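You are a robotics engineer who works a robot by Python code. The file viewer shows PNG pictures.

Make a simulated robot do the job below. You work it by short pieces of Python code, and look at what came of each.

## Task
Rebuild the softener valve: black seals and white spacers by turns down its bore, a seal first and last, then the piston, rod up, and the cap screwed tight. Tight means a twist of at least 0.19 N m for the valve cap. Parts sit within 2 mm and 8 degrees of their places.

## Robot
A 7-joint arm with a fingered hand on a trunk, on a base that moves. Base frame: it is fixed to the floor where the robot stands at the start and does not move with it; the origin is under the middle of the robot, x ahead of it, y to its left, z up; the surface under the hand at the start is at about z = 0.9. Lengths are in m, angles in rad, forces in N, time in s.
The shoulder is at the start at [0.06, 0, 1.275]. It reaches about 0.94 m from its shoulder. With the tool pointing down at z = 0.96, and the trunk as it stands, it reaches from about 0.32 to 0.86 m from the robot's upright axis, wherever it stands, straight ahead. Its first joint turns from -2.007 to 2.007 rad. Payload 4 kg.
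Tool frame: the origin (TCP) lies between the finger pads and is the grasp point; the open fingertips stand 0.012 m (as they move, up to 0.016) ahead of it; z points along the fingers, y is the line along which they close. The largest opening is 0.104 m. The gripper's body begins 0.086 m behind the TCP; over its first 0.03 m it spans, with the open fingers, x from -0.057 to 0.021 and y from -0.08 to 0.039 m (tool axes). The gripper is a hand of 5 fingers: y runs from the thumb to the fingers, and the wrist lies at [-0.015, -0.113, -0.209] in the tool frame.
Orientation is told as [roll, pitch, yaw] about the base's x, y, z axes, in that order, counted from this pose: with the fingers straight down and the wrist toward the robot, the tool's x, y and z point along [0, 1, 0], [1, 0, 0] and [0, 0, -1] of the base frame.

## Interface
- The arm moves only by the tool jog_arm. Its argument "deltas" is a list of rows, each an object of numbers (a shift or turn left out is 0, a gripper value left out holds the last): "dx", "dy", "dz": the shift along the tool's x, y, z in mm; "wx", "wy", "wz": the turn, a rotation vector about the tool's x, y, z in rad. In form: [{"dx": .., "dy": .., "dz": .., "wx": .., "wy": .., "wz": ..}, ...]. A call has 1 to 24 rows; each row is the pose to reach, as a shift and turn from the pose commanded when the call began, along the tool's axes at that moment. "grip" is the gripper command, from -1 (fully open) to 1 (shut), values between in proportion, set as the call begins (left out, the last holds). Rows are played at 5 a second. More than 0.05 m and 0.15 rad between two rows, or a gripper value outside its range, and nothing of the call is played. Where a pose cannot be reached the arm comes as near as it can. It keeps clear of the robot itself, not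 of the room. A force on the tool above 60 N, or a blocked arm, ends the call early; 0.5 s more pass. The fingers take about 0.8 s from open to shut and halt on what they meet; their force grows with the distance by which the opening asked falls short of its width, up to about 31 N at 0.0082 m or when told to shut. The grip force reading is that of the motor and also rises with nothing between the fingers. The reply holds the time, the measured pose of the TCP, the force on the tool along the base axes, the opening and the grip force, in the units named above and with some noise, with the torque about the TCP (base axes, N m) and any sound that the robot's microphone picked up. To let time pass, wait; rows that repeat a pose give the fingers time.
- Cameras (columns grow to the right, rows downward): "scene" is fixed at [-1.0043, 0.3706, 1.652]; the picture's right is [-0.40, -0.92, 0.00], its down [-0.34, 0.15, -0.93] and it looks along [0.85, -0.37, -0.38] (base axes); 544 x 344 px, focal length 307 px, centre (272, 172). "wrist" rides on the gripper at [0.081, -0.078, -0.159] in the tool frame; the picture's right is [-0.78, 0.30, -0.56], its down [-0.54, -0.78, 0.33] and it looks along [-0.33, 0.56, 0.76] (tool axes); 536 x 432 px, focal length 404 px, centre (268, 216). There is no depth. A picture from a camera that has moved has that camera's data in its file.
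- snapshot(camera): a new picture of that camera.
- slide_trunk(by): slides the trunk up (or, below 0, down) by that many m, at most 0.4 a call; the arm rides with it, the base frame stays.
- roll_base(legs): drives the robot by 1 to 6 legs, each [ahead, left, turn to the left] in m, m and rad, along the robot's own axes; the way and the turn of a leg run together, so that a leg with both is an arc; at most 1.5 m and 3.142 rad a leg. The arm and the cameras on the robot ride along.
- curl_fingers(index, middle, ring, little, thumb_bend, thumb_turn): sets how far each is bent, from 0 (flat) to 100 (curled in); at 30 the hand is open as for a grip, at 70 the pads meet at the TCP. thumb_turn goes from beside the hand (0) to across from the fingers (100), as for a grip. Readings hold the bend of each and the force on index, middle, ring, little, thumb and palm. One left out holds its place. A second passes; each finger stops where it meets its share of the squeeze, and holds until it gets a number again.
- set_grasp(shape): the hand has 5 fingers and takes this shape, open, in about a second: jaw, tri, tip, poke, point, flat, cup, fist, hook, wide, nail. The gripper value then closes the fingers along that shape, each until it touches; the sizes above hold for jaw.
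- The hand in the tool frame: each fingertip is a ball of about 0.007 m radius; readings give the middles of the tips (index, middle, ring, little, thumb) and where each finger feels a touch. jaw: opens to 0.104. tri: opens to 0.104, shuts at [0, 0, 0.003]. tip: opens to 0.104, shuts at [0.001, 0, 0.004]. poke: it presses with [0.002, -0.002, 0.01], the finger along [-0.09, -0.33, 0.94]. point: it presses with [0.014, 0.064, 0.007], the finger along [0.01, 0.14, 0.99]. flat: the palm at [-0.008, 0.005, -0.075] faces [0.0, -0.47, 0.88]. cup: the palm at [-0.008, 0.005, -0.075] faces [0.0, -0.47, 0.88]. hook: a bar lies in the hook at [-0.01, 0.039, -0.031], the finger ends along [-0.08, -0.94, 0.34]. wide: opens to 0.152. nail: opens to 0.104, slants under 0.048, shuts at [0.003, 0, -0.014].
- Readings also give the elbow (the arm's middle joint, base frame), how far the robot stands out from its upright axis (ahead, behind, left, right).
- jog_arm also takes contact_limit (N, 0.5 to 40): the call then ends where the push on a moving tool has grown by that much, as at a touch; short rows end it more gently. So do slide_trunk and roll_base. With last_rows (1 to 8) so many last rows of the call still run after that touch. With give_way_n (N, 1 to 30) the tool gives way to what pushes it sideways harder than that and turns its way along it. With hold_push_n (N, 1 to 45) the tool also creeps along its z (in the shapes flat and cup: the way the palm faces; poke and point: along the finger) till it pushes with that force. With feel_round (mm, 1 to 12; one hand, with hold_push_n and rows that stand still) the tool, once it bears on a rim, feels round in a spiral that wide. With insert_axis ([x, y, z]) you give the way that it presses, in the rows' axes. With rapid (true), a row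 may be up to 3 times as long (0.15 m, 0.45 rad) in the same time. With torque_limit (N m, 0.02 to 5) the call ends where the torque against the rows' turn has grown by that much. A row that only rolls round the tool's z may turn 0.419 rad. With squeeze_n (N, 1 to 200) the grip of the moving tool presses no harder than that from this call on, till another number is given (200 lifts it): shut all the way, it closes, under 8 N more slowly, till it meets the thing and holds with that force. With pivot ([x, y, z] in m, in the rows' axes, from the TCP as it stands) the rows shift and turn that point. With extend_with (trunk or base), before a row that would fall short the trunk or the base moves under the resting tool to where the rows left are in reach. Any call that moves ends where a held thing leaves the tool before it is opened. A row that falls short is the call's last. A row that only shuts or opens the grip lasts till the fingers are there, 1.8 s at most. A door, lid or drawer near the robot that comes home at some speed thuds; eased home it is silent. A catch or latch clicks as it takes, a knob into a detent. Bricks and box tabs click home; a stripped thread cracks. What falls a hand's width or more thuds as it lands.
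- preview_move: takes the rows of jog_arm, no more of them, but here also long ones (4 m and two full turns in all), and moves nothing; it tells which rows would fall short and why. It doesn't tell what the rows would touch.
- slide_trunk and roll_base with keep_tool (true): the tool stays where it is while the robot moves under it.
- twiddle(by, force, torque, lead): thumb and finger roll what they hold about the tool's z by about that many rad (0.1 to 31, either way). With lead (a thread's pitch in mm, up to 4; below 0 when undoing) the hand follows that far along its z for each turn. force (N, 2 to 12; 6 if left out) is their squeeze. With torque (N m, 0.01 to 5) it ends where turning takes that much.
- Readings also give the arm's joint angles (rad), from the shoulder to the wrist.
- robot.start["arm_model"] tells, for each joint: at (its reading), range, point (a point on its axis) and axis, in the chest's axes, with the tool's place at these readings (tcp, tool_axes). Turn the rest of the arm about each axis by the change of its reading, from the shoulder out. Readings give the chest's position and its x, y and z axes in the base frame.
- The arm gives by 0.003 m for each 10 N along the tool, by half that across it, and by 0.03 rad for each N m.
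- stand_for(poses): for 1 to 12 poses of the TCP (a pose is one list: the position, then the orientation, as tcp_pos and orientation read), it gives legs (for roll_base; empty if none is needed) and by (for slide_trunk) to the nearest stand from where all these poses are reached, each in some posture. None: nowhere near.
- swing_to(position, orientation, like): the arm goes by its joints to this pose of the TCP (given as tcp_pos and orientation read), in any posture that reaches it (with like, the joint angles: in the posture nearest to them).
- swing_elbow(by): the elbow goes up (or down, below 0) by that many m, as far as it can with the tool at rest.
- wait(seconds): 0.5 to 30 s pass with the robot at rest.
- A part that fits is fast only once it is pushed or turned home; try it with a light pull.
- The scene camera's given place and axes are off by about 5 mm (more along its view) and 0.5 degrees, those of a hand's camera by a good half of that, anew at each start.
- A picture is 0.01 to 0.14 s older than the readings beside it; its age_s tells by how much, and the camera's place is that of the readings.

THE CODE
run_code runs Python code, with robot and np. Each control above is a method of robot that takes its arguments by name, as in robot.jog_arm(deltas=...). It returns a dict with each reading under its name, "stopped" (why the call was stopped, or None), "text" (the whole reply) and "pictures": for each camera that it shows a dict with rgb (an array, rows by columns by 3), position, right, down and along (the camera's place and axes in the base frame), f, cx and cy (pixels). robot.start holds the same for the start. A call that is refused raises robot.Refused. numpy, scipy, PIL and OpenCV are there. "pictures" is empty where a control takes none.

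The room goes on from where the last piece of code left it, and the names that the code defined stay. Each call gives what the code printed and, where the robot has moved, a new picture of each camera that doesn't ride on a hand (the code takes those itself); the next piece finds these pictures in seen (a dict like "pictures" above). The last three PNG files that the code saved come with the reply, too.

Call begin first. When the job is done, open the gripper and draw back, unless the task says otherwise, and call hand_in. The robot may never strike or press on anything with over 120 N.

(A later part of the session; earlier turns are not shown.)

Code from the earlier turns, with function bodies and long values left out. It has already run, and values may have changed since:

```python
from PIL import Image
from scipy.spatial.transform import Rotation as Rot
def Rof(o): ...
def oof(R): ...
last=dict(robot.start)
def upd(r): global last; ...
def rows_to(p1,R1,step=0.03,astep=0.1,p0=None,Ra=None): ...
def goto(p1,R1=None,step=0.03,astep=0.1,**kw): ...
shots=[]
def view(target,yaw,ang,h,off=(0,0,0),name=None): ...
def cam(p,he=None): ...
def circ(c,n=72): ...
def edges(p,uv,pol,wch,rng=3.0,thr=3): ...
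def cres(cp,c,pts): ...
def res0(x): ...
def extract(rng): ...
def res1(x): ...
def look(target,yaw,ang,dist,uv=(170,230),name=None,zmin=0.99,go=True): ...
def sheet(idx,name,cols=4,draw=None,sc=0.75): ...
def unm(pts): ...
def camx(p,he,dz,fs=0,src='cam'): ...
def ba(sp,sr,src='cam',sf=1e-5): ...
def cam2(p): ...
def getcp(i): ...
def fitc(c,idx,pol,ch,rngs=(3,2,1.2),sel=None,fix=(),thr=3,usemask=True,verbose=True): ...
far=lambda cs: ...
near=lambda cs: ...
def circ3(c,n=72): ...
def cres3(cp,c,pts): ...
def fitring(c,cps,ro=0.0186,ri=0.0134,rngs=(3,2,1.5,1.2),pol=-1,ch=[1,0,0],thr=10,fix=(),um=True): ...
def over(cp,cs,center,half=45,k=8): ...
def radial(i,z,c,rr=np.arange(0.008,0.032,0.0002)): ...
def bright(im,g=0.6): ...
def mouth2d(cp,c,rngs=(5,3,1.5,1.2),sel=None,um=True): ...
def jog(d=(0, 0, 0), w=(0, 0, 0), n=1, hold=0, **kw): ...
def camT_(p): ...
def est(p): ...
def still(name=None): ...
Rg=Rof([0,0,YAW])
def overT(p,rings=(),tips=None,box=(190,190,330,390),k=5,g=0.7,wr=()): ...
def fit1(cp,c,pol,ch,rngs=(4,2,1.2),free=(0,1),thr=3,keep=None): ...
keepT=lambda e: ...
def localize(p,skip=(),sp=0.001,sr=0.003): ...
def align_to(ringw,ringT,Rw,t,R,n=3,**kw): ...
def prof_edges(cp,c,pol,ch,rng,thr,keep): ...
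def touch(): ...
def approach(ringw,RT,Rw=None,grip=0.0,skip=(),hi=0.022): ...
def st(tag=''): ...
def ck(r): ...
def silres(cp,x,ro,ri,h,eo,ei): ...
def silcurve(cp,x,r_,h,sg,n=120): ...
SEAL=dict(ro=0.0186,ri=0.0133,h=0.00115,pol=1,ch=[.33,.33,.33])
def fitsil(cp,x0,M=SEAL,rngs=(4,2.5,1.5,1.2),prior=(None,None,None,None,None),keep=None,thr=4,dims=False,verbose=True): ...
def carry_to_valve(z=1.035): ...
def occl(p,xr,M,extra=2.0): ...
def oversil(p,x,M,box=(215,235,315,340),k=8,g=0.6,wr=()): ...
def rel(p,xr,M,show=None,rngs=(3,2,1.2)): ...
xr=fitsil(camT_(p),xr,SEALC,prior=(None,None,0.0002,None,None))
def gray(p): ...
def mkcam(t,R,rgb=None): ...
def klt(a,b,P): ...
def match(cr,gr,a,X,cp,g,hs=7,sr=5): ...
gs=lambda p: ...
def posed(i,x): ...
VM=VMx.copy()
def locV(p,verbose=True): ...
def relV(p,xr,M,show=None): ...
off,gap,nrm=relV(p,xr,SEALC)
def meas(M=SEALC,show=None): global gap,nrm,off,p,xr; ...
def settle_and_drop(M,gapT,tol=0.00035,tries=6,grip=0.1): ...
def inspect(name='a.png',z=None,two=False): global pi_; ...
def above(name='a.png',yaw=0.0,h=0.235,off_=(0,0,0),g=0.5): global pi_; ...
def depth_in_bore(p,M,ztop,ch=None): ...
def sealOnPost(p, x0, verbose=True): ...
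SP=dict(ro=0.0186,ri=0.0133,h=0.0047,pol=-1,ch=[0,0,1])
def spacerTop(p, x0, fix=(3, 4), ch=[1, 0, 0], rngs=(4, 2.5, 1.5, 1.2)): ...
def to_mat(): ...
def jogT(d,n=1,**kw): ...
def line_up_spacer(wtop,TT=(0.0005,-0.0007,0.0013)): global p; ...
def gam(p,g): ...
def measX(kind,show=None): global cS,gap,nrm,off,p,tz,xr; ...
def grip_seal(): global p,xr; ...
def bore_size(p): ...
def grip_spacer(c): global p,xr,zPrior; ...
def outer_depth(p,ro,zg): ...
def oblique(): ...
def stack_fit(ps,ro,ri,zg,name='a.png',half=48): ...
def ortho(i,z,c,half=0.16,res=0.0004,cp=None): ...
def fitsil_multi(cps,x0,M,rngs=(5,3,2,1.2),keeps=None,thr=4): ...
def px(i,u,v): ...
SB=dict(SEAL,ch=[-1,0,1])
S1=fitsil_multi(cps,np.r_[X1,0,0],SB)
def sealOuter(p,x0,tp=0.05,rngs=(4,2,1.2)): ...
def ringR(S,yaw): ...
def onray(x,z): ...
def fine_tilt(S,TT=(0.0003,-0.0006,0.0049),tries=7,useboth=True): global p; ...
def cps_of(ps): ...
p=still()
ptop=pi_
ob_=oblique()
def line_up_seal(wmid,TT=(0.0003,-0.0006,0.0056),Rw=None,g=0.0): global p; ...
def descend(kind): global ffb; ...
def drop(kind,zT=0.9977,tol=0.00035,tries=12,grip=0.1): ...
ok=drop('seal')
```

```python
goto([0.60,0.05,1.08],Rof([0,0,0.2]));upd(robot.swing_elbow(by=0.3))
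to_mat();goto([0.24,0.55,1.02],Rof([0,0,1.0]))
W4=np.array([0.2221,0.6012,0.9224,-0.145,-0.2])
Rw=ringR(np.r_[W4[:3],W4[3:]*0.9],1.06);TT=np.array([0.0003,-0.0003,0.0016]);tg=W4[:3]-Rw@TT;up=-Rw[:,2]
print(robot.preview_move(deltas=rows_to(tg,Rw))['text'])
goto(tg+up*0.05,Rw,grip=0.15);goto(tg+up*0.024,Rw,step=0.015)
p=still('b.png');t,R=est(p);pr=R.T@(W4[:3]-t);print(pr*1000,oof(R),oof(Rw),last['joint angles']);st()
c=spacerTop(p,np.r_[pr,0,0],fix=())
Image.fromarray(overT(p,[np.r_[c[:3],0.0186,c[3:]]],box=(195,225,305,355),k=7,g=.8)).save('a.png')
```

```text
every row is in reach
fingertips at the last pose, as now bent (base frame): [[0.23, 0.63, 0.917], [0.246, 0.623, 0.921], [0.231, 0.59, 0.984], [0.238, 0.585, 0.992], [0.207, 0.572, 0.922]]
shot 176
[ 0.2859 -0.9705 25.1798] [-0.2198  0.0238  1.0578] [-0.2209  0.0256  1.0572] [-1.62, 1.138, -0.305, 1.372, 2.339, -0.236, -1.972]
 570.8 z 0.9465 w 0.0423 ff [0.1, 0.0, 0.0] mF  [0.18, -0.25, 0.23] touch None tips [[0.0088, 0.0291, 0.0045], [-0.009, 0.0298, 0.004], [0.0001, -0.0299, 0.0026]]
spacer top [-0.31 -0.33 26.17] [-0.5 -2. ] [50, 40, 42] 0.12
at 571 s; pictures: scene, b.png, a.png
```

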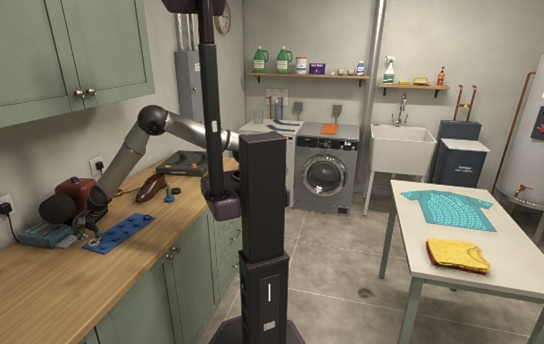

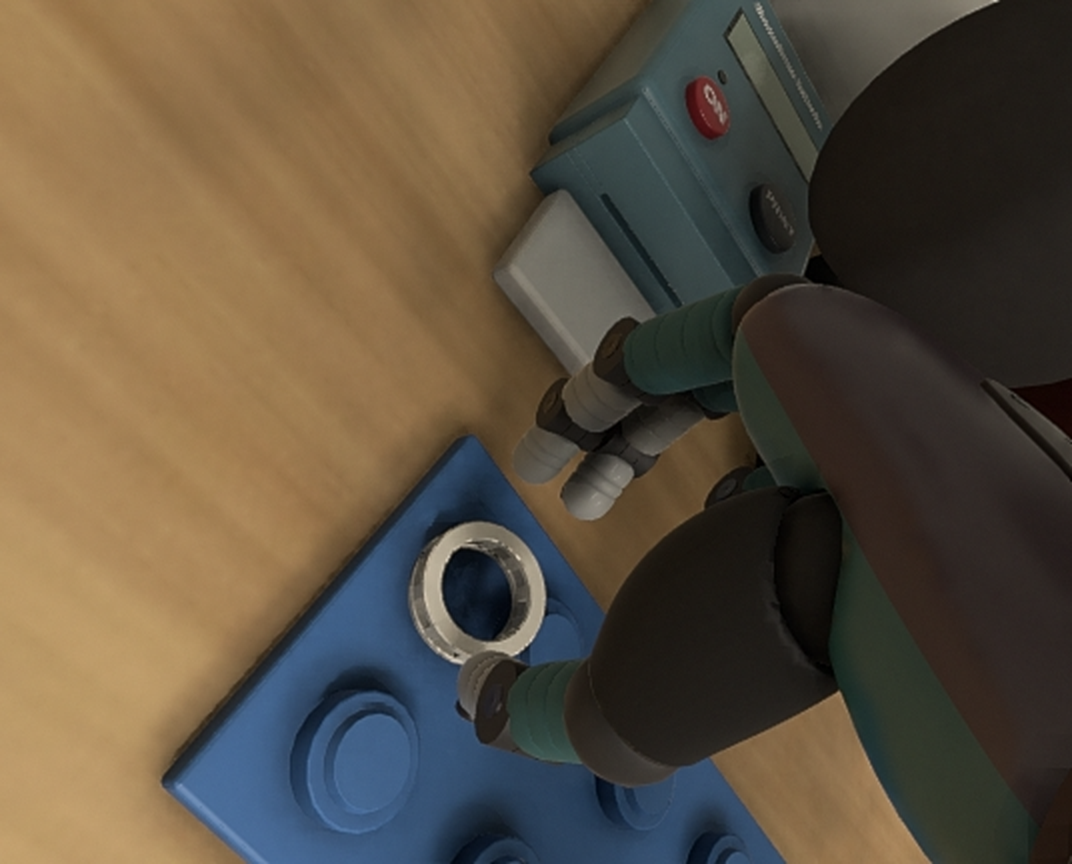

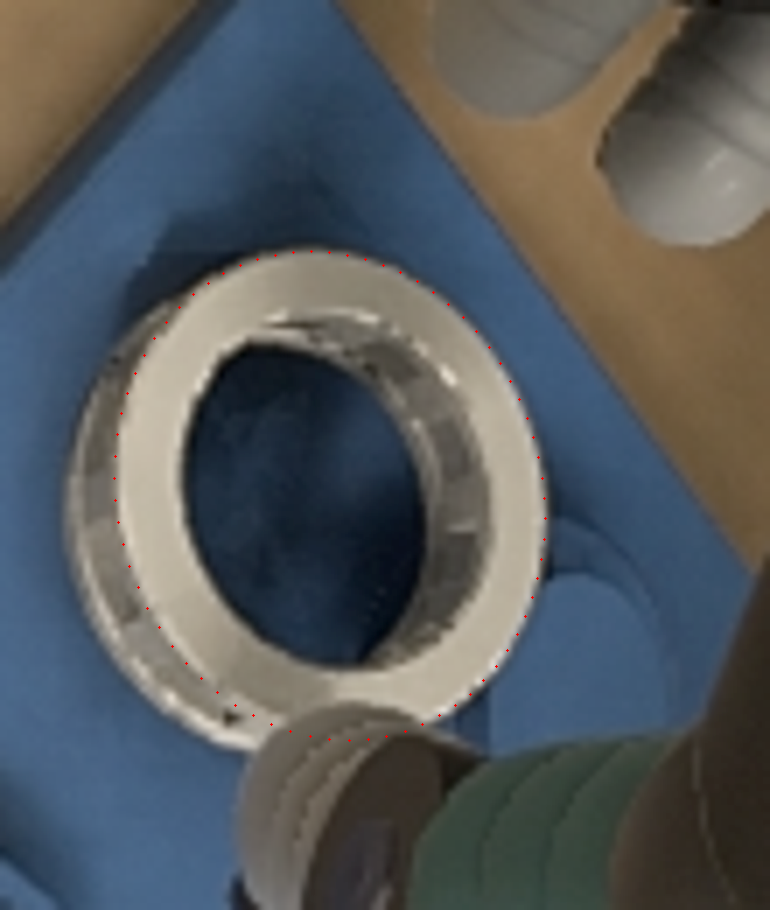

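```python
z=(c[2]+pr[2])/2;d=onray(c[:3],z)-TT;d[2]-=0.0007
ck(jogT(d,n=6,contact_limit=4))
for k in range(6):
    p=still();t,R=est(p);pr=R.T@(W4[:3]-t);c=spacerTop(p,np.r_[TT,c[3:]],fix=());st()
    z=0.7*c[2]+0.3*pr[2];d=onray(c[:3],z)-TT;print('pred',(pr*1000).round(1),'err',(d*1000).round(2))
    if np.abs(d[:2]).max()<0.0008 and abs(d[2])<0.0005:break
    ck(jogT(d*0.75,contact_limit=4))
grip_spacer(c)
Image.fromarray(oversil(p,xr,SP,box=(215,225,315,345),k=7,g=.8)).save('a.png')
```

```text
shot 177
spacer top [ 1.82 -1.87  2.05] [-0.1 -1.3] [53, 56, 22] 0.11
 573.0 z 0.9257 w 0.0423 ff [0.1, 0.0, 0.0] mF  [0.04, 0.24, -0.23] touch None tips [[0.0088, 0.0291, 0.0045], [-0.009, 0.0298, 0.004], [0.0001, -0.0299, 0.0026]]
pred [ 3.  -1.3  2.2] err [ 1.49 -1.55  0.49]
shot 178
spacer top [ 1.37 -0.49  1.42] [ 0.3 -1.4] [49, 57, 19] 0.13
 574.1 z 0.9236 w 0.0428 ff [0.1, 0.0, 0.0] mF  [0.48, 0.28, 0.58] touch None tips [[0.0088, 0.0291, 0.0045], [-0.009, 0.0298, 0.004], [0.0001, -0.0299, 0.0026]]
pred [ 1.3 -1.   1.3] err [ 1.09 -0.2  -0.21]
shot 179
spacer top [0.08 0.37 2.3 ] [ 0.1 -1.5] [47, 56, 24] 0.11
 575.2 z 0.9256 w 0.042 ff [0.0, 0.1, 0.4] mF  [0.32, 0.47, 0.18] touch  [-, -, -, -, [0.0042, -0.0358, 0.0078]] tips [[0.0088, 0.0291, 0.0045], [-0.009, 0.0298, 0.004], [-0.0007, -0.0288, 0.0028]]
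pred [ 0.4 -0.   3. ] err [-0.32  0.77  0.9 ]
shot 180
spacer top [-0.94 -0.63  2.76] [-0.1 -1.8] [39, 52, 26] 0.1
 576.3 z 0.9246 w 0.0419 ff [0.8, 0.0, 0.0] mF  [0.05, 0.13, 0.7] touch  [[0.0127, 0.0298, 0.0117], -, -, -, -] tips [[0.0088, 0.0291, 0.0045], [-0.009, 0.0298, 0.004], [-0.0007, -0.0288, 0.0028]]
pred [-0.7 -1.1  2. ] err [-1.13 -0.44  0.93]
shot 181
spacer top [ 0.83 -0.55  1.57] [ 0.2 -1.7] [48, 55, 24] 0.1
 577.7 z 0.9235 w 0.0418 ff [2.3, 0.0, 0.0] mF  [0.29, -0.14, 2.33] touch  [[0.0125, 0.031, 0.0123], -, -, -, -] tips [[0.0088, 0.0291, 0.0045], [-0.009, 0.0298, 0.004], [-0.0007, -0.0288, 0.0028]]
pred [ 1.2 -0.6  1. ] err [ 0.61 -0.33 -0.19]
closed 578.9 z 0.9231 w 0.0302 ff [2.8, 2.6, 4.1] mF  [0.67, 0.49, 2.24] touch  [[0.0091, 0.0188, 0.0066], [-0.0056, 0.0168, 0.003], -, -, [0.0001, -0.0184, 0.003]] tips [[0.009, 0.0219, 0.004], [-0.0097, 0.0205, 0.0041], [0.0004, -0.0245, 0.0029]]
shot 182
spacer top [0.58 0.12 1.95] [ 0.7 -2.1] [40, 54, 26] 0.14
shot 183
up 582.2 z 0.9536 w 0.0302 ff [1.3, 2.4, 3.7] mF  [0.09, 0.11, -0.14] touch  [[0.0078, 0.0178, 0.0042], [-0.0063, 0.0175, 0.0036], -, -, [0.0, -0.019, 0.0034]] tips [[0.009, 0.0219, 0.004], [-0.0086, 0.0223, 0.0056], [0.0012, -0.0238, 0.003]]
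spacer top [ 1.41 -0.37  0.67] [0.6 1.4] [34, 57, 38] 0.12
zPrior 0.005898222122126667
at 582 s; pictures: scene, a.png
```

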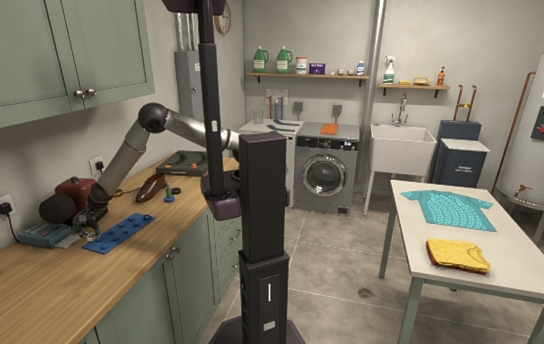

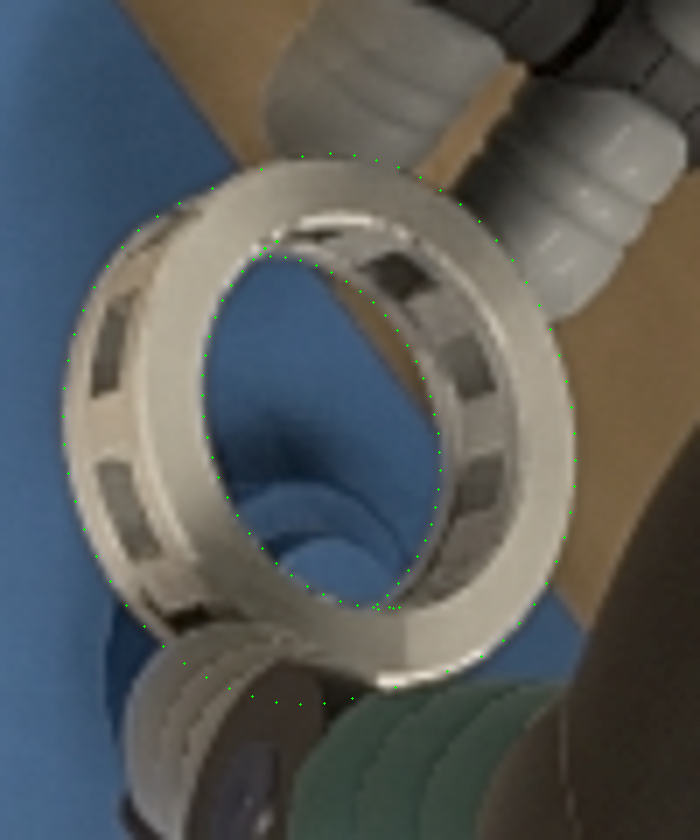

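```python
zPrior=0.0056
ck(goto([0.22,0.595,0.99],step=0.012));ck(goto([0.28,0.46,1.0],Rof([0,0,0.9]),step=0.02,astep=0.07))
carry_to_valve();descend('spacer');print(last['joint angles'],last['elbow'])
ok=drop('spacer')
if ok:
    q=still();Image.fromarray(overT(q,box=(190,225,320,355),k=7,g=0.8)).save('c.png')
```

```text
shot 184
ring [ 1.52 -0.09  5.57] tilt deg [0.8 1.3] n 75 39 med 0.12 
locV n 65 dx [-0.5  0.  -0.6 -0.3  1.3  0.3] med 0.07
tool [0.7017 0.0013 1.0351] OFFSET mm [-1.64 -2.98] by edges [-1.66 -3.1 ] 67 gap mm 45.16 tilt [ 1.  -1.6]
shot 185
ring [ 1.56 -0.03  5.54] tilt deg [0.8 1.5] n 83 79 med 0.13 
locV n 62 dx [ 0.5  0.2 -0.3 -1.2  0.8  1.1] med 0.06
tool [ 0.6995 -0.0018  1.0084] OFFSET mm [0.48 0.04] by edges [0.43 0.04] 69 gap mm 18.53 tilt [ 0.9 -1.8]
shot 186
ring [ 1.57 -0.05  5.54] tilt deg [0.7 1.6] n 85 77 med 0.13 
locV n 63 dx [ 0.2 -0.9  0.   0.6 -0.2 -0.4] med 0.05
tool [ 0.6996 -0.0014  1.0082] OFFSET mm [ 0.36 -0.26] by edges [ 0.34 -0.23] 70 gap mm 18.26 tilt [ 0.4 -0.5]
shot 187
ring [ 1.54 -0.06  5.55] tilt deg [1.  1.2] n 83 98 med 0.12 
locV n 63 dx [ 0.2  0.2 -0.5 -0.6 -0.8  1.6] med 0.07
tool [ 0.6997 -0.0024  0.9998] OFFSET mm [0.26 0.8 ] by edges [0.28 0.85] 38 gap mm 9.86 tilt [0.3 0.2]
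 600.3 z 1.0003 w 0.0303 ff [1.4, 2.3, 3.6] mF  [0.12, 0.31, -0.26] touch  [[0.0068, 0.0175, 0.0042], [-0.006, 0.016, 0.0042], -, -, [-0.0002, -0.0178, 0.0027]] tips [[0.009, 0.0219, 0.004], [-0.0086, 0.0223, 0.0056], [0.0012, -0.0238, 0.003]]
[-0.45, 1.159, -0.759, 1.438, 1.712, 0.464, -1.229] [0.3461, 0.1359, 1.4213]
shot 188
ring [ 1.52 -0.04  5.6 ] tilt deg [1.  1.2] n 85 100 med 0.12 
locV n 64 dx [-0.5  0.3  1.2 -0.6 -0.8  0.4] med 0.07
tool [ 0.6995 -0.0018  0.9979] OFFSET mm [0.41 0.29] by edges [0.35 0.34] 33 gap mm 7.97 tilt [0.3 0.2]
 601.4 z 0.9965 w 0.0303 ff [1.4, 2.2, 3.6] mF  [0.14, -0.11, 0.09] touch  [[0.0065, 0.0169, 0.0042], [-0.0067, 0.0171, 0.0036], -, -, [0.0, -0.0178, 0.003]] tips [[0.009, 0.0219, 0.004], [-0.0086, 0.0223, 0.0056], [0.0012, -0.0238, 0.003]]
shot 189
ring [ 1.5  -0.03  5.61] tilt deg [0.9 1.2] n 85 100 med 0.12 
locV n 65 dx [-0.9 -0.4  0.5 -1.7 -1.4  0.8] med 0.08
tool [ 0.7003 -0.0017  0.9971] OFFSET mm [-0.37  0.16] by edges [-0.58  0.09] 32 gap mm 7.17 tilt [0.3 0.2]
 602.4 z 0.9963 w 0.0303 ff [1.4, 2.4, 3.6] mF  [0.12, -0.17, 0.22] touch  [[0.0072, 0.0182, 0.0036], [-0.0062, 0.0174, 0.0043], -, -, [-0.0007, -0.0179, 0.0036]] tips [[0.009, 0.0219, 0.004], [-0.0086, 0.0223, 0.0056], [0.0012, -0.0238, 0.003]]
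shot 190
ring [ 1.55 -0.05  5.56] tilt deg [1.  1.1] n 85 100 med 0.12 
locV n 61 dx [ 0.1 -0.9 -0.1 -0.7 -1.7  1.6] med 0.07
tool [ 0.7001 -0.0012  0.9983] OFFSET mm [-0.18 -0.42] by edges [-0.27 -0.29] 34 gap mm 8.39 tilt [0.4 0.3]
 603.4 z 0.9979 w 0.0303 ff [1.4, 2.3, 3.7] mF  [0.03, 0.23, 0.15] touch  [[0.0072, 0.0168, 0.0041], [-0.0061, 0.0167, 0.0041], -, -, [-0.0002, -0.0186, 0.0028]] tips [[0.009, 0.0219, 0.004], [-0.0086, 0.0223, 0.0056], [0.0012, -0.0238, 0.003]]
shot 191
ring [ 1.5  -0.04  5.6 ] tilt deg [1.  1.2] n 85 99 med 0.13 
locV n 62 dx [ 0.  -0.6  0.4 -0.6 -1.5  0.5] med 0.09
tool [ 0.6995 -0.0015  0.9975] OFFSET mm [0.38 0.02] by edges [ 0.13 -0.12] 29 gap mm 7.57 tilt [0.3 0.2]
 604.4 z 0.9975 w 0.0303 ff [1.4, 2.3, 3.6] mF  [-0.1, 0.18, -0.07] touch  [[0.0073, 0.0166, 0.0035], [-0.0053, 0.0171, 0.0042], -, -, [0.0006, -0.0179, 0.0028]] tips [[0.009, 0.0219, 0.004], [-0.0086, 0.0223, 0.0056], [0.0012, -0.0238, 0.003]]
shot 192
ring [ 1.52 -0.04  5.59] tilt deg [1.  1.2] n 85 98 med 0.13 
locV n 61 dx [-0.  -0.5  0.  -0.6 -1.4  1. ] med 0.1
tool [ 0.7003 -0.0014  0.9976] OFFSET mm [-0.4 -0.1] by edges [-0.59 -0.07] 31 gap mm 7.69 tilt [0.3 0.2]
 605.3 z 0.9971 w 0.0303 ff [1.4, 2.3, 3.6] mF  [-0.27, 0.1, 0.25] touch  [[0.0067, 0.0164, 0.0039], [-0.0062, 0.0172, 0.0038], -, -, [0.0001, -0.018, 0.0029]] tips [[0.009, 0.0219, 0.004], [-0.0086, 0.0223, 0.0056], [0.0012, -0.0238, 0.003]]
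shot 193
ring [ 1.52 -0.04  5.58] tilt deg [0.9 1.3] n 85 100 med 0.13 
locV n 61 dx [-0.8 -0.4 -0.1 -0.6 -1.1  1.7] med 0.06
tool [ 0.7007 -0.0023  0.9978] OFFSET mm [-0.77  0.73] by edges [-0.85  0.85] 38 gap mm 7.84 tilt [0.2 0.1]
 606.5 z 0.9975 w 0.0303 ff [1.4, 2.4, 3.7] mF  [0.15, -0.05, -0.05] touch  [[0.0072, 0.0177, 0.0045], [-0.0061, 0.0171, 0.0041], -, -, [0.0001, -0.0183, 0.0025]] tips [[0.009, 0.0219, 0.004], [-0.0086, 0.0223, 0.0056], [0.0012, -0.0238, 0.003]]
shot 194
ring [ 1.52 -0.04  5.59] tilt deg [1.  1.1] n 84 99 med 0.12 
locV n 64 dx [-0.2  0.3  0.7 -0.9 -0.9 -0.3] med 0.07
tool [ 0.6997 -0.0013  0.998 ] OFFSET mm [ 0.26 -0.28] by edges [-0.38 -0.63] 26 gap mm 8.1 tilt [0.3 0.2]
 607.4 z 0.9972 w 0.0303 ff [1.4, 2.2, 3.6] mF  [0.1, 0.02, -0.16] touch  [[0.007, 0.0168, 0.0041], [-0.006, 0.0173, 0.0037], -, -, [0.0005, -0.0177, 0.0027]] tips [[0.009, 0.0219, 0.004], [-0.0086, 0.0223, 0.0056], [0.0012, -0.0238, 0.003]]
shot 195
ring [ 1.53 -0.04  5.59] tilt deg [1.  1.1] n 84 99 med 0.12 
locV n 64 dx [-0.2  0.3  0.7 -0.9 -0.9 -0.3] med 0.08
tool [ 0.6997 -0.0013  0.998 ] OFFSET mm [ 0.25 -0.26] by edges [-0.05 -0.44] 30 gap mm 8.09 tilt [0.4 0.2]
 608.2 z 0.9971 w 0.0303 ff [1.5, 2.2, 3.6] mF  [-0.17, 0.64, -0.36] touch  [[0.0072, 0.0171, 0.0041], [-0.0062, 0.0166, 0.004], -, -, [0.0003, -0.0181, 0.0025]] tips [[0.009, 0.0219, 0.004], [-0.0086, 0.0223, 0.0056], [0.0012, -0.0238, 0.003]]
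shot 196
ring [ 1.52 -0.04  5.59] tilt deg [1.  1.2] n 85 100 med 0.12 
locV n 63 dx [ 0.1 -0.2  0.4  0.2 -1.3  0.7] med 0.07
tool [ 0.7    -0.0021  0.9982] OFFSET mm [-0.07  0.56] by edges [-0.1   0.63] 39 gap mm 8.27 tilt [0.3 0.2]
 609.4 z 0.9977 w 0.0303 ff [1.5, 2.3, 3.5] mF  [0.21, -0.02, -0.11] touch  [[0.0074, 0.0164, 0.0042], [-0.0051, 0.0173, 0.0034], -, -, [0.0001, -0.0182, 0.0029]] tips [[0.009, 0.0219, 0.004], [-0.0086, 0.0223, 0.0056], [0.0012, -0.0238, 0.003]]
shot 197
ring [ 1.5  -0.04  5.61] tilt deg [1.  1.2] n 85 99 med 0.13 
locV n 63 dx [-0.1 -0.4 -0.5  0.  -1.1  0.2] med 0.09
tool [ 0.6993 -0.0019  0.9977] OFFSET mm [0.61 0.42] by edges [0.63 0.57] 37 gap mm 7.76 tilt [0.3 0.2]
 610.3 z 0.9984 w 0.0303 ff [1.4, 2.3, 3.6] mF  [-0.04, 0.27, 0.04] touch  [[0.0074, 0.016, 0.0034], [-0.006, 0.0163, 0.0043], -, -, [0.0, -0.0177, 0.0024]] tips [[0.009, 0.0219, 0.004], [-0.0086, 0.0223, 0.0056], [0.0012, -0.0238, 0.003]]
shot 198
ring [ 1.51 -0.04  5.59] tilt deg [1.  1.3] n 83 100 med 0.12 
locV n 60 dx [-0.4 -0.6 -0.1 -0.1 -1.1  0.7] med 0.09
tool [ 0.6995 -0.0012  0.9969] OFFSET mm [ 0.44 -0.3 ] by edges [-0.05 -0.49] 26 gap mm 6.99 tilt [0.3 0. ]
 611.2 z 0.9976 w 0.0303 ff [1.3, 2.3, 3.7] mF  [0.05, -0.31, -0.15] touch  [[0.0065, 0.0172, 0.0046], [-0.0058, 0.0167, 0.0043], -, -, [-0.0001, -0.0181, 0.0036]] tips [[0.009, 0.0219, 0.004], [-0.0086, 0.0223, 0.0056], [0.0012, -0.0238, 0.003]]
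shot 199
ring [ 1.5  -0.04  5.6 ] tilt deg [0.9 1.2] n 83 100 med 0.12 
locV n 61 dx [ 0.7 -0.5  0.2 -0.1 -1.2  0.6] med 0.08
tool [ 0.6999 -0.0013  0.997 ] OFFSET mm [ 0.01 -0.26] by edges [-0.43 -0.49] 27 gap mm 7.04 tilt [0.3 0.1]
 611.9 z 0.9969 w 0.0303 ff [1.3, 2.3, 3.6] mF  [0.25, 0.25, -0.08] touch  [[0.0071, 0.0172, 0.0046], [-0.006, 0.0169, 0.0044], -, -, [0.0003, -0.0177, 0.0029]] tips [[0.009, 0.0219, 0.004], [-0.0086, 0.0223, 0.0056], [0.0012, -0.0238, 0.003]]
at 612 s; pictures: scene, a.png, b.png
```

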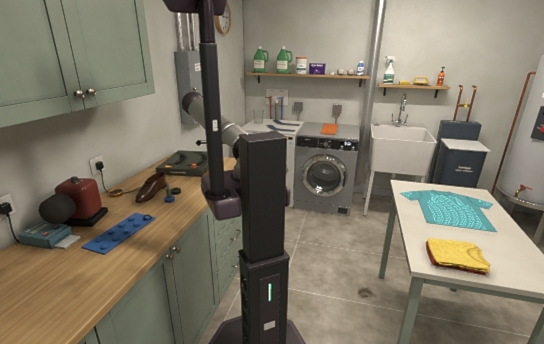

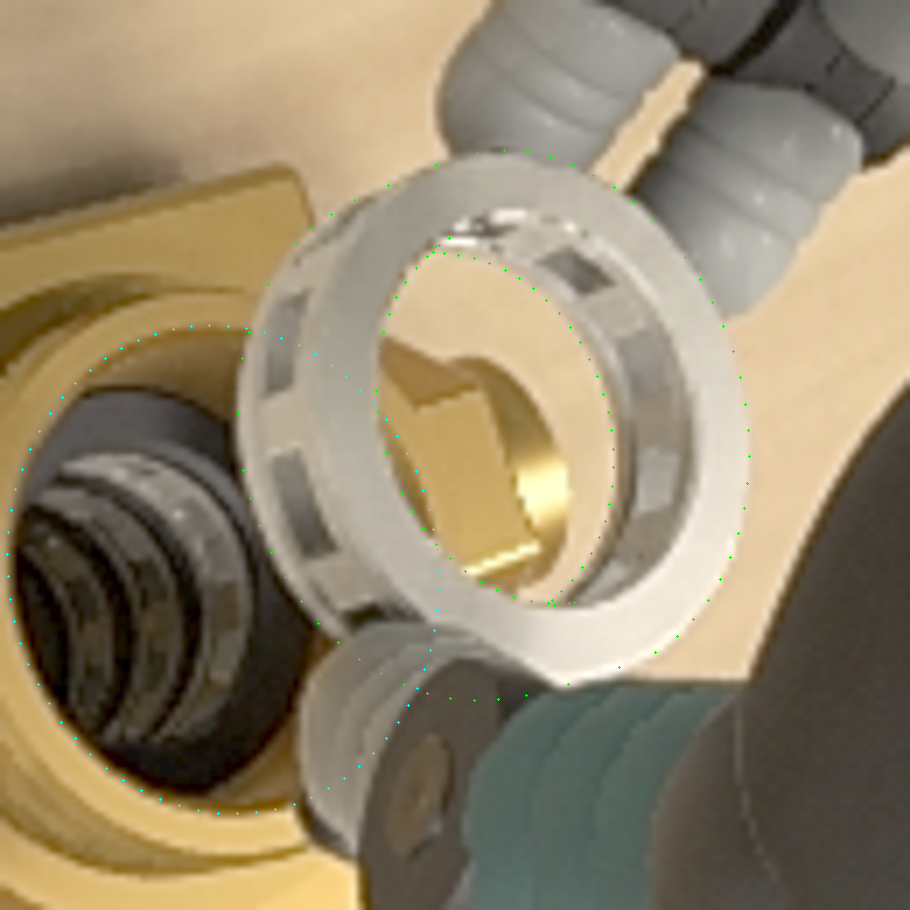

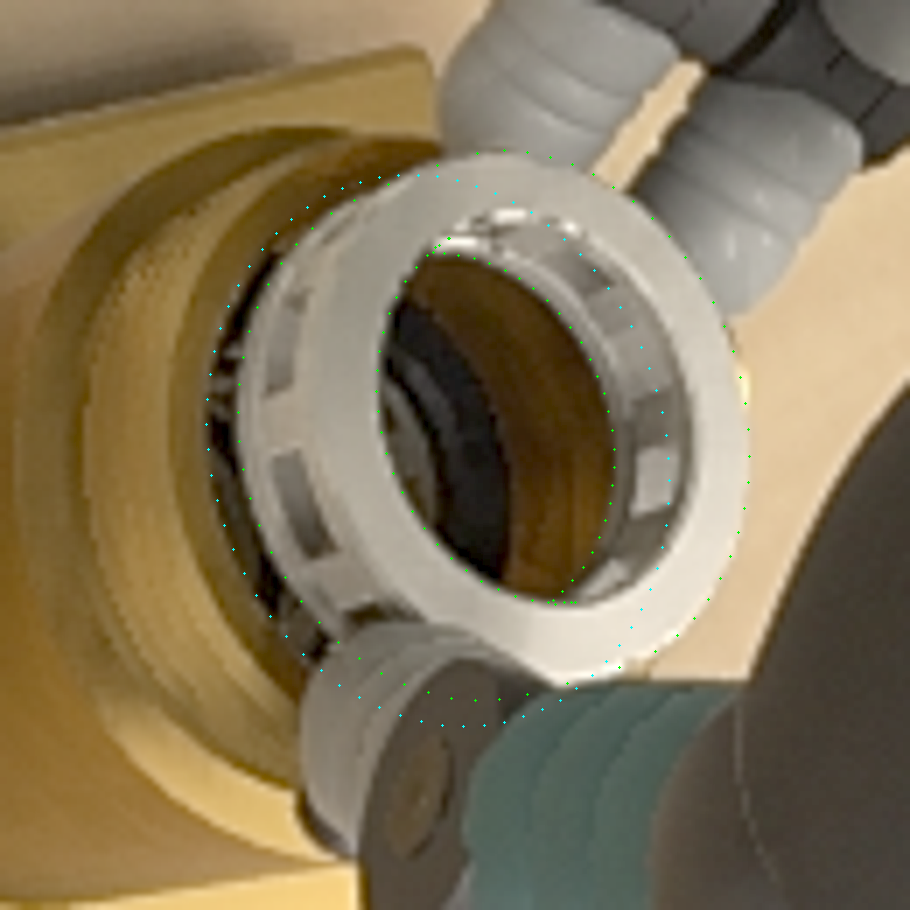

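```python
measX('spacer');ok=drop('spacer',tol=0.0004)
if ok:
    above('c.png',g=0.8);ptop=pi_;ob_=oblique();stack_fit([ptop]+ob_,0.0186,0.0133,0.9755)
```

```text
shot 200
ring [ 1.5  -0.03  5.61] tilt deg [1.  1.2] n 83 98 med 0.13 
locV n 61 dx [ 0.7 -0.5  0.2 -0.1 -1.2  0.8] med 0.08
tool [ 0.6999 -0.0013  0.997 ] OFFSET mm [ 0.   -0.27] by edges [-0.4  -0.46] 27 gap mm 7.05 tilt [0.3 0.2]
RELEASED []
t 617.0 pos [0.7322, -0.054, 1.035] ori [0.155, 0.261, 0.022] F [-0.9, 1.2, -0.2] M [0.03, 0.0, -0.03] w 0.0472 gf 0.1 ff [0.1, 0.0, 0.0, 0.0, 0.0, 0.0] stop None
shot 201
t 619.5 pos [0.7196, -0.0437, 1.0646] ori [0.002, -0.002, 0.546] F [0.0, 0.5, 0.2] M [-0.01, -0.02, 0.03] w 0.0472 gf 0.1 ff [0.1, 0.0, 0.0, 0.0, 0.0, 0.0] stop None
shot 202
t 623.2 pos [0.6652, -0.0305, 1.0642] ori [0.002, 0.001, -0.692] F [-0.1, 0.6, -0.1] M [-0.03, 0.0, 0.01] w 0.0472 gf 0.2 ff [0.0, 0.0, 0.0, 0.0, 0.0, 0.1] stop None
shot 203
top face depth mm 3.7 xy [0.8 0.4] tilt [4.1 6.5] [12, 57, 16] 0.15
at 623 s; pictures: scene, c.png, a.png
```

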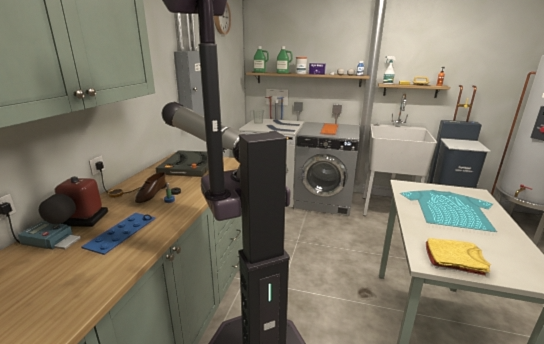

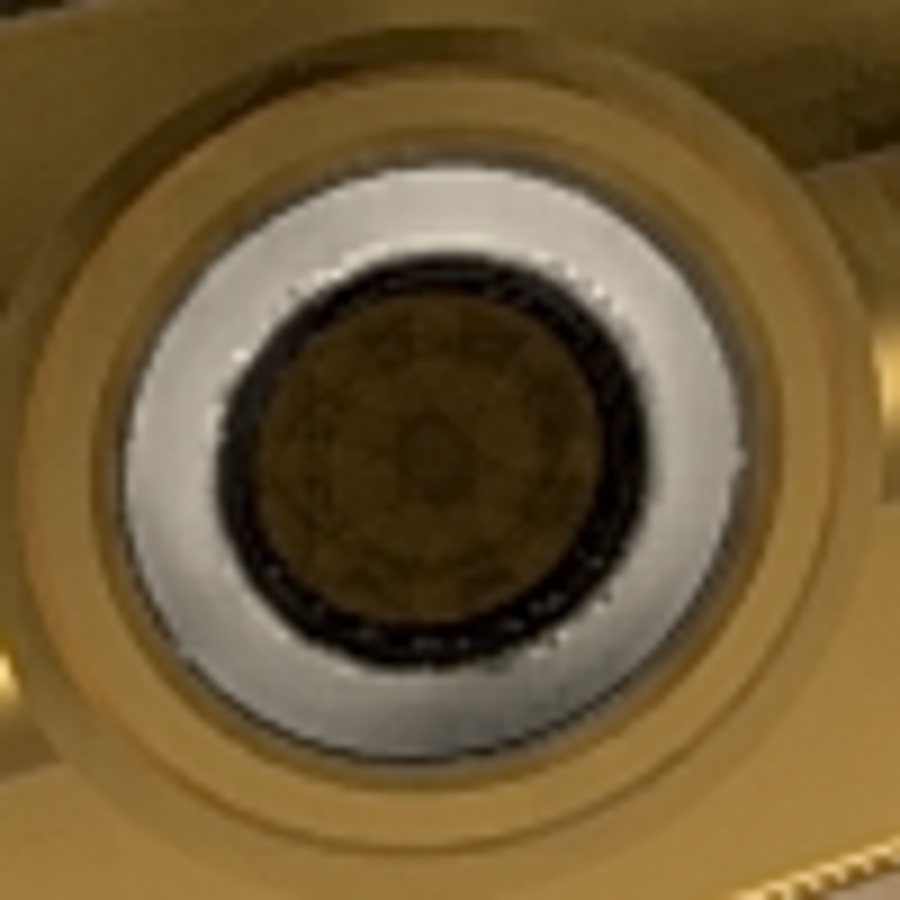

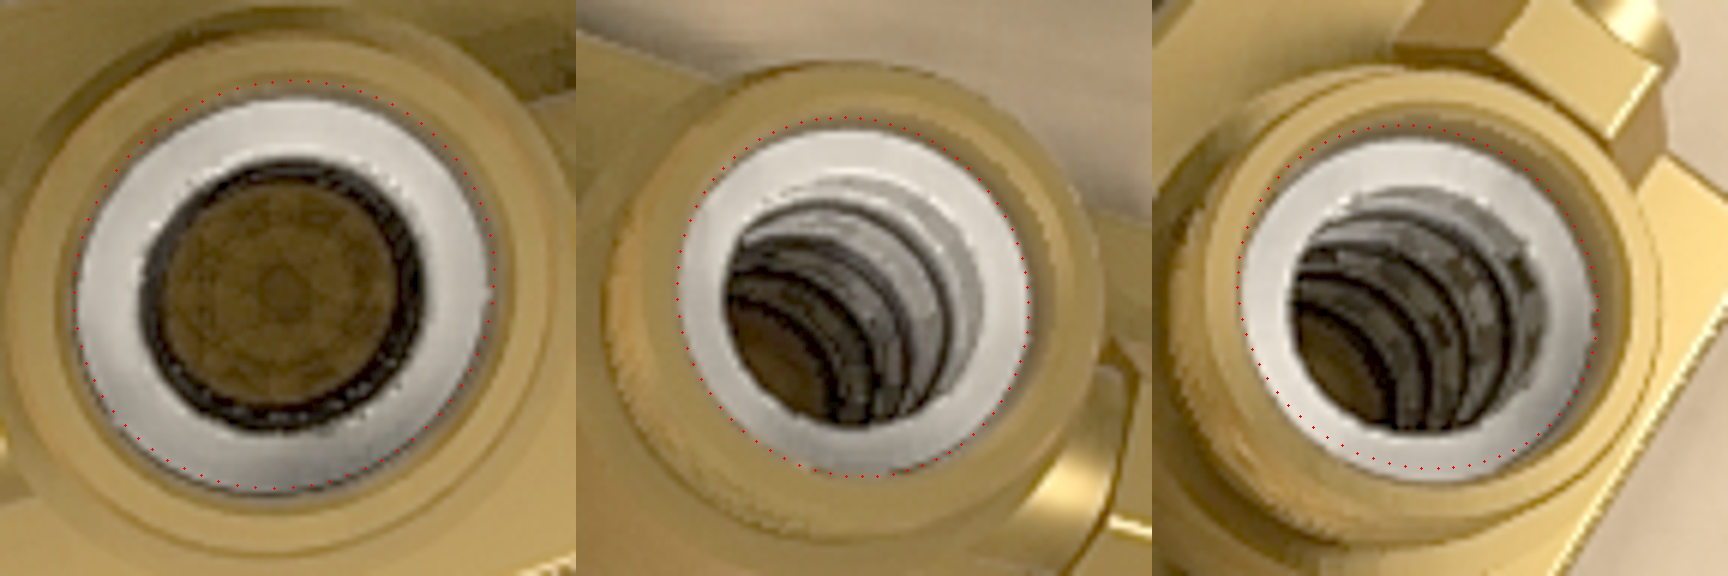

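```python
def cps_mouth(ps):
    out=[]
    for q in ps:
        cp=cam2(q);t,R=est(q)
        try:
            c,e,m=mouth2d(cp,VM,um=False,rngs=(6,3,1.5,1.2));print(c,len(e),round(m,2))
            cp=dict(cp);cp['position']=cp['position']+VM[:3]-c[:3]
        except Exception as ex: print(ex)
        out.append(cp)
    return out
cps=cps_mouth([ptop]+ob_)
WJ=fitring([VM[0],VM[1],0.976,0,0],cps,rngs=(4,3,2,1.2),ch=[0,0,1],um=False);print((VM[2]-WJ[2])*1000,np.degrees(WJ[3:]))
WJ2=fitring([VM[0],VM[1],0.976,0,0],[cps[0],cps[2]],rngs=(4,3,2,1.2),ch=[0,0,1],um=False);print((VM[2]-WJ2[2])*1000,np.degrees(WJ2[3:]))
Image.fromarray(np.hstack([bright(over(cp,[np.r_[WJ[:3],0.0186,WJ[3:]],np.r_[WJ[:3],0.0134,WJ[3:]],VM],VM[:3],half=48,k=6),0.8) for cp in cps])).save('a.png')
```

```text
[0.7    0.0001 0.9843 0.02  ] 120 0.1
[ 0.6982 -0.0002  0.9843  0.019 ] 88 0.32
[ 0.6999 -0.      0.9843  0.0202] 104 0.17
[ 0.7    -0.0001  0.9767  0.055  -0.0941] 0.2 126
7.579065280323927 [ 3.1511 -5.3896]
[ 0.6997 -0.0004  0.9758  0.0155  0.0132] 0.21 113
8.493180399249955 [0.8865 0.7577]
at 623 s; pictures: a.png
```

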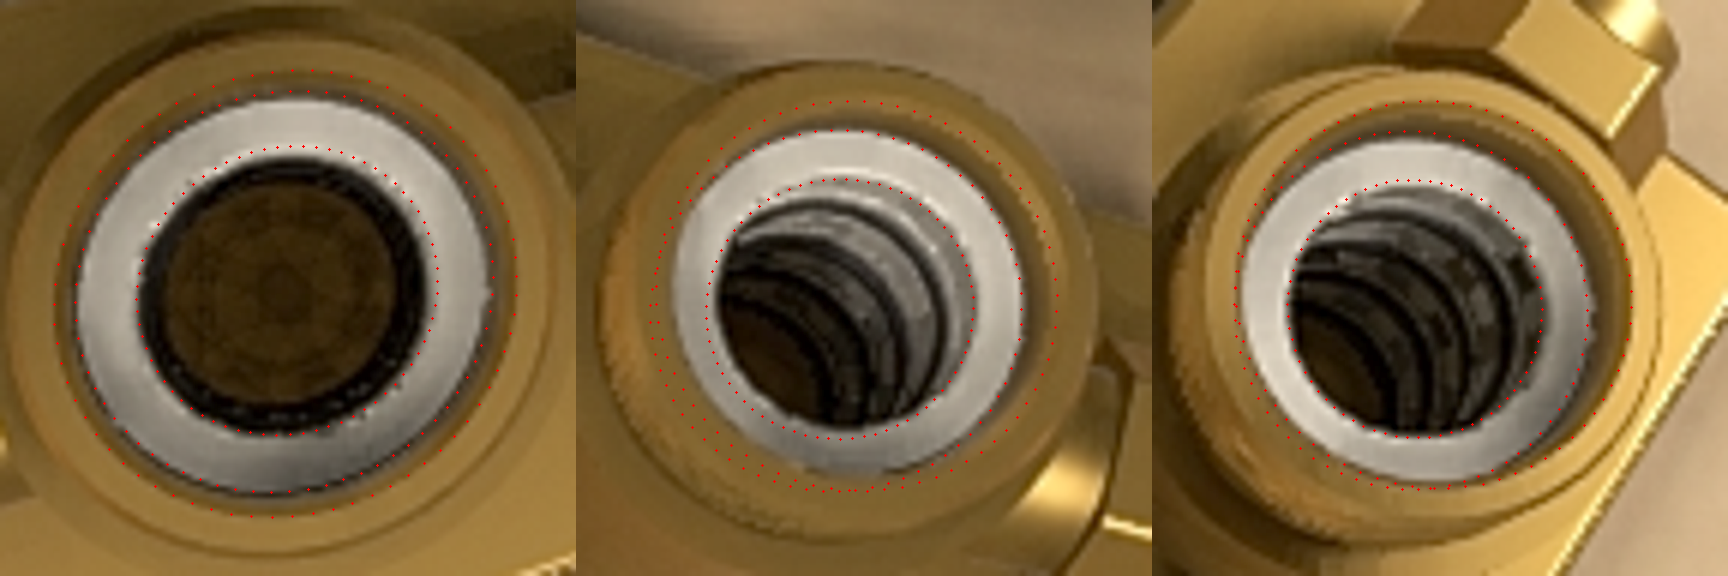

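```python
goto([0.60,0.05,1.08],Rof([0,0,0.2]));upd(robot.swing_elbow(by=0.3))
to_mat();n5=len(shots)
Ms=np.array([0.353,0.396,0.918])
for yaw,uv,d in((0.9,(190,260),0.25),(0.3,(190,260),0.25),(-0.3,(190,260),0.25)): look(Ms,yaw,0,d,uv=uv,zmin=0.97);print(last['joint angles'],last['elbow'])
cps=[cam2(shots[i]) for i in range(n5,n5+3)]
S1=fitsil_multi(cps,S1,SB)
ims=[bright(over(cp,[np.r_[S1[:3],0.0185,S1[3:]],[0.3558,0.4009,0.9198,0.0105],[0.3558,0.4009,0.916,0.0153]],Ms,half=55,k=5),0.7) for cp in cps]
Image.fromarray(np.hstack(ims)).save('a.png')
tipsC=np.array([[0.009,0.0213,0.004],[-0.0087,0.0213,0.004],[0,-0.025,0.003]]);tipsO=np.array([[0.009,0.028,0.004],[-0.0087,0.028,0.004],[0,-0.029,0.003]])
for yaw in list(np.arange(-0.9,0.1,0.1))+list(np.arange(2.3,3.2,0.1)):
    Rw=ringR(S1,yaw);tg=S1[:3]-Rw@[0.0003,-0.0005,0.005];a=tg+tipsC@Rw.T;b=tg+tipsO@Rw.T
    print(round(yaw,2),a[:,2],b[:,2],np.hypot(a[:,0]-0.3558,a[:,1]-0.4009))
```

```text
t 632.8 pos [0.356, 0.3643, 0.9792] ori [0.001, -0.004, 0.895] F [-0.9, 0.0, 0.0] M [0.01, 0.02, -0.01] w 0.0472 gf 0.0 ff [0.1, 0.0, 0.0, 0.0, 0.0, 0.0] stop None
shot 204
[-1.23, 0.862, -0.442, 2.046, 2.569, 0.456, -2.384] [0.151, 0.2516, 1.5081]
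t 635.9 pos [0.3377, 0.3686, 0.9814] ori [-0.001, 0.003, 0.309] F [0.5, 0.0, -0.1] M [-0.03, -0.02, 0.01] w 0.0472 gf 0.0 ff [0.1, 0.0, 0.1, 0.0, 0.0, 0.1] stop None
shot 205
[-1.667, 0.974, -0.703, 2.016, 2.871, 0.096, -1.845] [0.0305, 0.2865, 1.4737]
t 638.4 pos [0.327, 0.3823, 0.9788] ori [-0.006, 0.002, -0.306] F [0.1, -0.7, -0.5] M [0.01, -0.02, -0.04] w 0.0472 gf 0.1 ff [0.0, 0.0, 0.0, 0.0, 0.0, 0.0] stop None
shot 206
[-1.58, 0.96, -0.475, 1.787, 2.608, -0.534, -1.077] [0.0584, 0.2854, 1.4809]
[0.3515 0.3919 0.9169] [ 20.3 -12.1] 0.25
-0.9 [0.9179 0.9113 0.9221] [0.917  0.9103 0.9226] [0.0263 0.0309 0.0223]
-0.8 [0.9189 0.912  0.9211] [0.9182 0.9113 0.9215] [0.0254 0.0306 0.0234]
-0.7 [0.9198 0.9128 0.9202] [0.9194 0.9124 0.9204] [0.0245 0.0301 0.0245]
-0.6 [0.9207 0.9136 0.9192] [0.9206 0.9135 0.9193] [0.0235 0.0296 0.0255]
-0.5 [0.9216 0.9145 0.9182] [0.9217 0.9146 0.9181] [0.0224 0.0291 0.0264]
-0.4 [0.9224 0.9154 0.9172] [0.9228 0.9158 0.917 ] [0.0213 0.0285 0.0273]
-0.3 [0.9232 0.9163 0.9163] [0.9239 0.917  0.9159] [0.0201 0.0278 0.0281]
-0.2 [0.924  0.9173 0.9153] [0.9249 0.9182 0.9148] [0.019  0.027  0.0288]
-0.1 [0.9247 0.9182 0.9144] [0.9258 0.9194 0.9137] [0.0178 0.0262 0.0295]
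-0.0 [0.9253 0.9192 0.9136] [0.9266 0.9205 0.9127] [0.0166 0.0253 0.0301]
2.3 [0.9171 0.9238 0.9159] [0.9179 0.9247 0.9154] [0.0255 0.0176 0.0298]
2.4 [0.9161 0.9231 0.9168] [0.9167 0.9236 0.9165] [0.0263 0.0187 0.0291]
2.5 [0.9152 0.9223 0.9178] [0.9155 0.9226 0.9176] [0.0271 0.0199 0.0283]
2.6 [0.9143 0.9214 0.9188] [0.9143 0.9214 0.9188] [0.0278 0.021  0.0275]
2.7 [0.9135 0.9205 0.9198] [0.9132 0.9203 0.9199] [0.0284 0.0221 0.0266]
2.8 [0.9126 0.9196 0.9207] [0.9121 0.9191 0.921 ] [0.029  0.0231 0.0256]
2.9 [0.9119 0.9187 0.9217] [0.9111 0.9179 0.9221] [0.0295 0.0241 0.0245]
3.0 [0.9112 0.9177 0.9226] [0.9101 0.9167 0.9232] [0.0299 0.025  0.0234]
3.1 [0.9105 0.9168 0.9235] [0.9093 0.9155 0.9242] [0.0303 0.0258 0.0223]
3.2 [0.91   0.9159 0.9243] [0.9085 0.9143 0.9252] [0.0307 0.0266 0.0211]
at 638 s; pictures: scene, a.png
```

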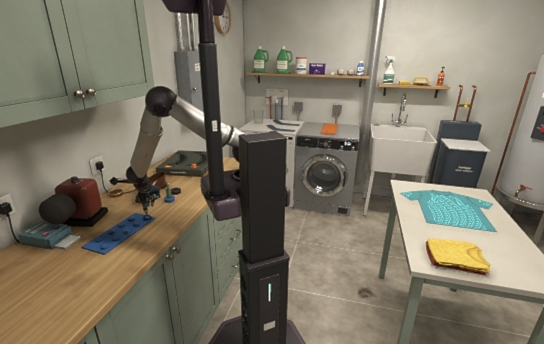

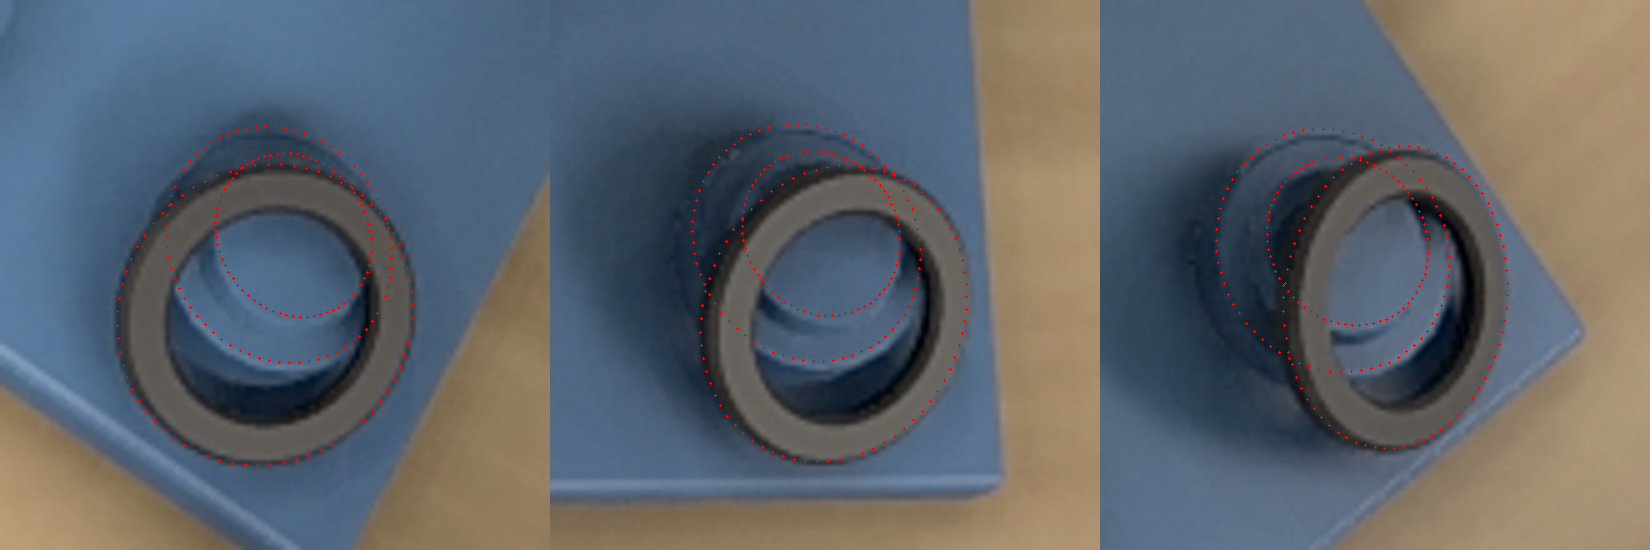

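```python
Rw=ringR(S1,-0.3);TT=np.array([0.0003,-0.0006,0.005]);tg=S1[:3]-Rw@TT;up=-Rw[:,2]
print(robot.preview_move(deltas=rows_to(tg,Rw))['text'])
goto(tg+up*0.06,Rw,grip=0.12);print(last['text'].split('joint angles')[1]);goto(tg+up*0.02,Rw,step=0.015)
p=still('b.png');t,R=est(p);pr=R.T@(S1[:3]-t);print(pr*1000,oof(R),oof(Rw),last['joint angles'])
x=sealOuter(p,np.r_[pr,0,0]);x_=fitsil(camT_(p),x,SB)
Image.fromarray(np.hstack([oversil(p,y,SEAL,box=(195,235,295,345),k=7,g=.6) for y in(x,x_)])).save('a.png')
```

```text
every row is in reach
fingertips at the last pose, as now bent (base frame): [[0.381, 0.391, 0.925], [0.377, 0.375, 0.918], [0.325, 0.351, 0.962], [0.32, 0.34, 0.963], [0.32, 0.402, 0.916]]
: [-1.47, 0.937, -0.293, 2.054, 1.285, -0.555, 0.435]
elbow: [0.0884, 0.2805, 1.4919]
joints allow a turn about the tool's z of: [4.712, -4.538]
trunk travel left (down, up): [-0.86, 0.13]
robot x, y, heading: [0.0003, 0.0018, -0.003]
stands out: [0.393, 0.276, 0.392, 0.276]
chest position: [0.0004, 0.0027, 1.2803]
chest axes: [[1.0, 0.0, -0.0005], [0.0, 1.0, -0.0022], [0.0005, 0.0022, 1.0]]
shot 207
[-0.4104 -1.7729 25.5553] [ 0.4056 -0.0987 -0.3246] [ 0.4029 -0.0946 -0.3193] [-1.438, 1.056, -0.272, 1.951, 1.278, -0.562, 0.463]
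outer [ 0.6 -2.2 23.7] [1.  0.3] 80 0.14
ring [ 0.28 -1.8  24.71] tilt deg [1.5 1.5] n 94 72 med 0.12
at 642 s; pictures: scene, b.png, a.png
```

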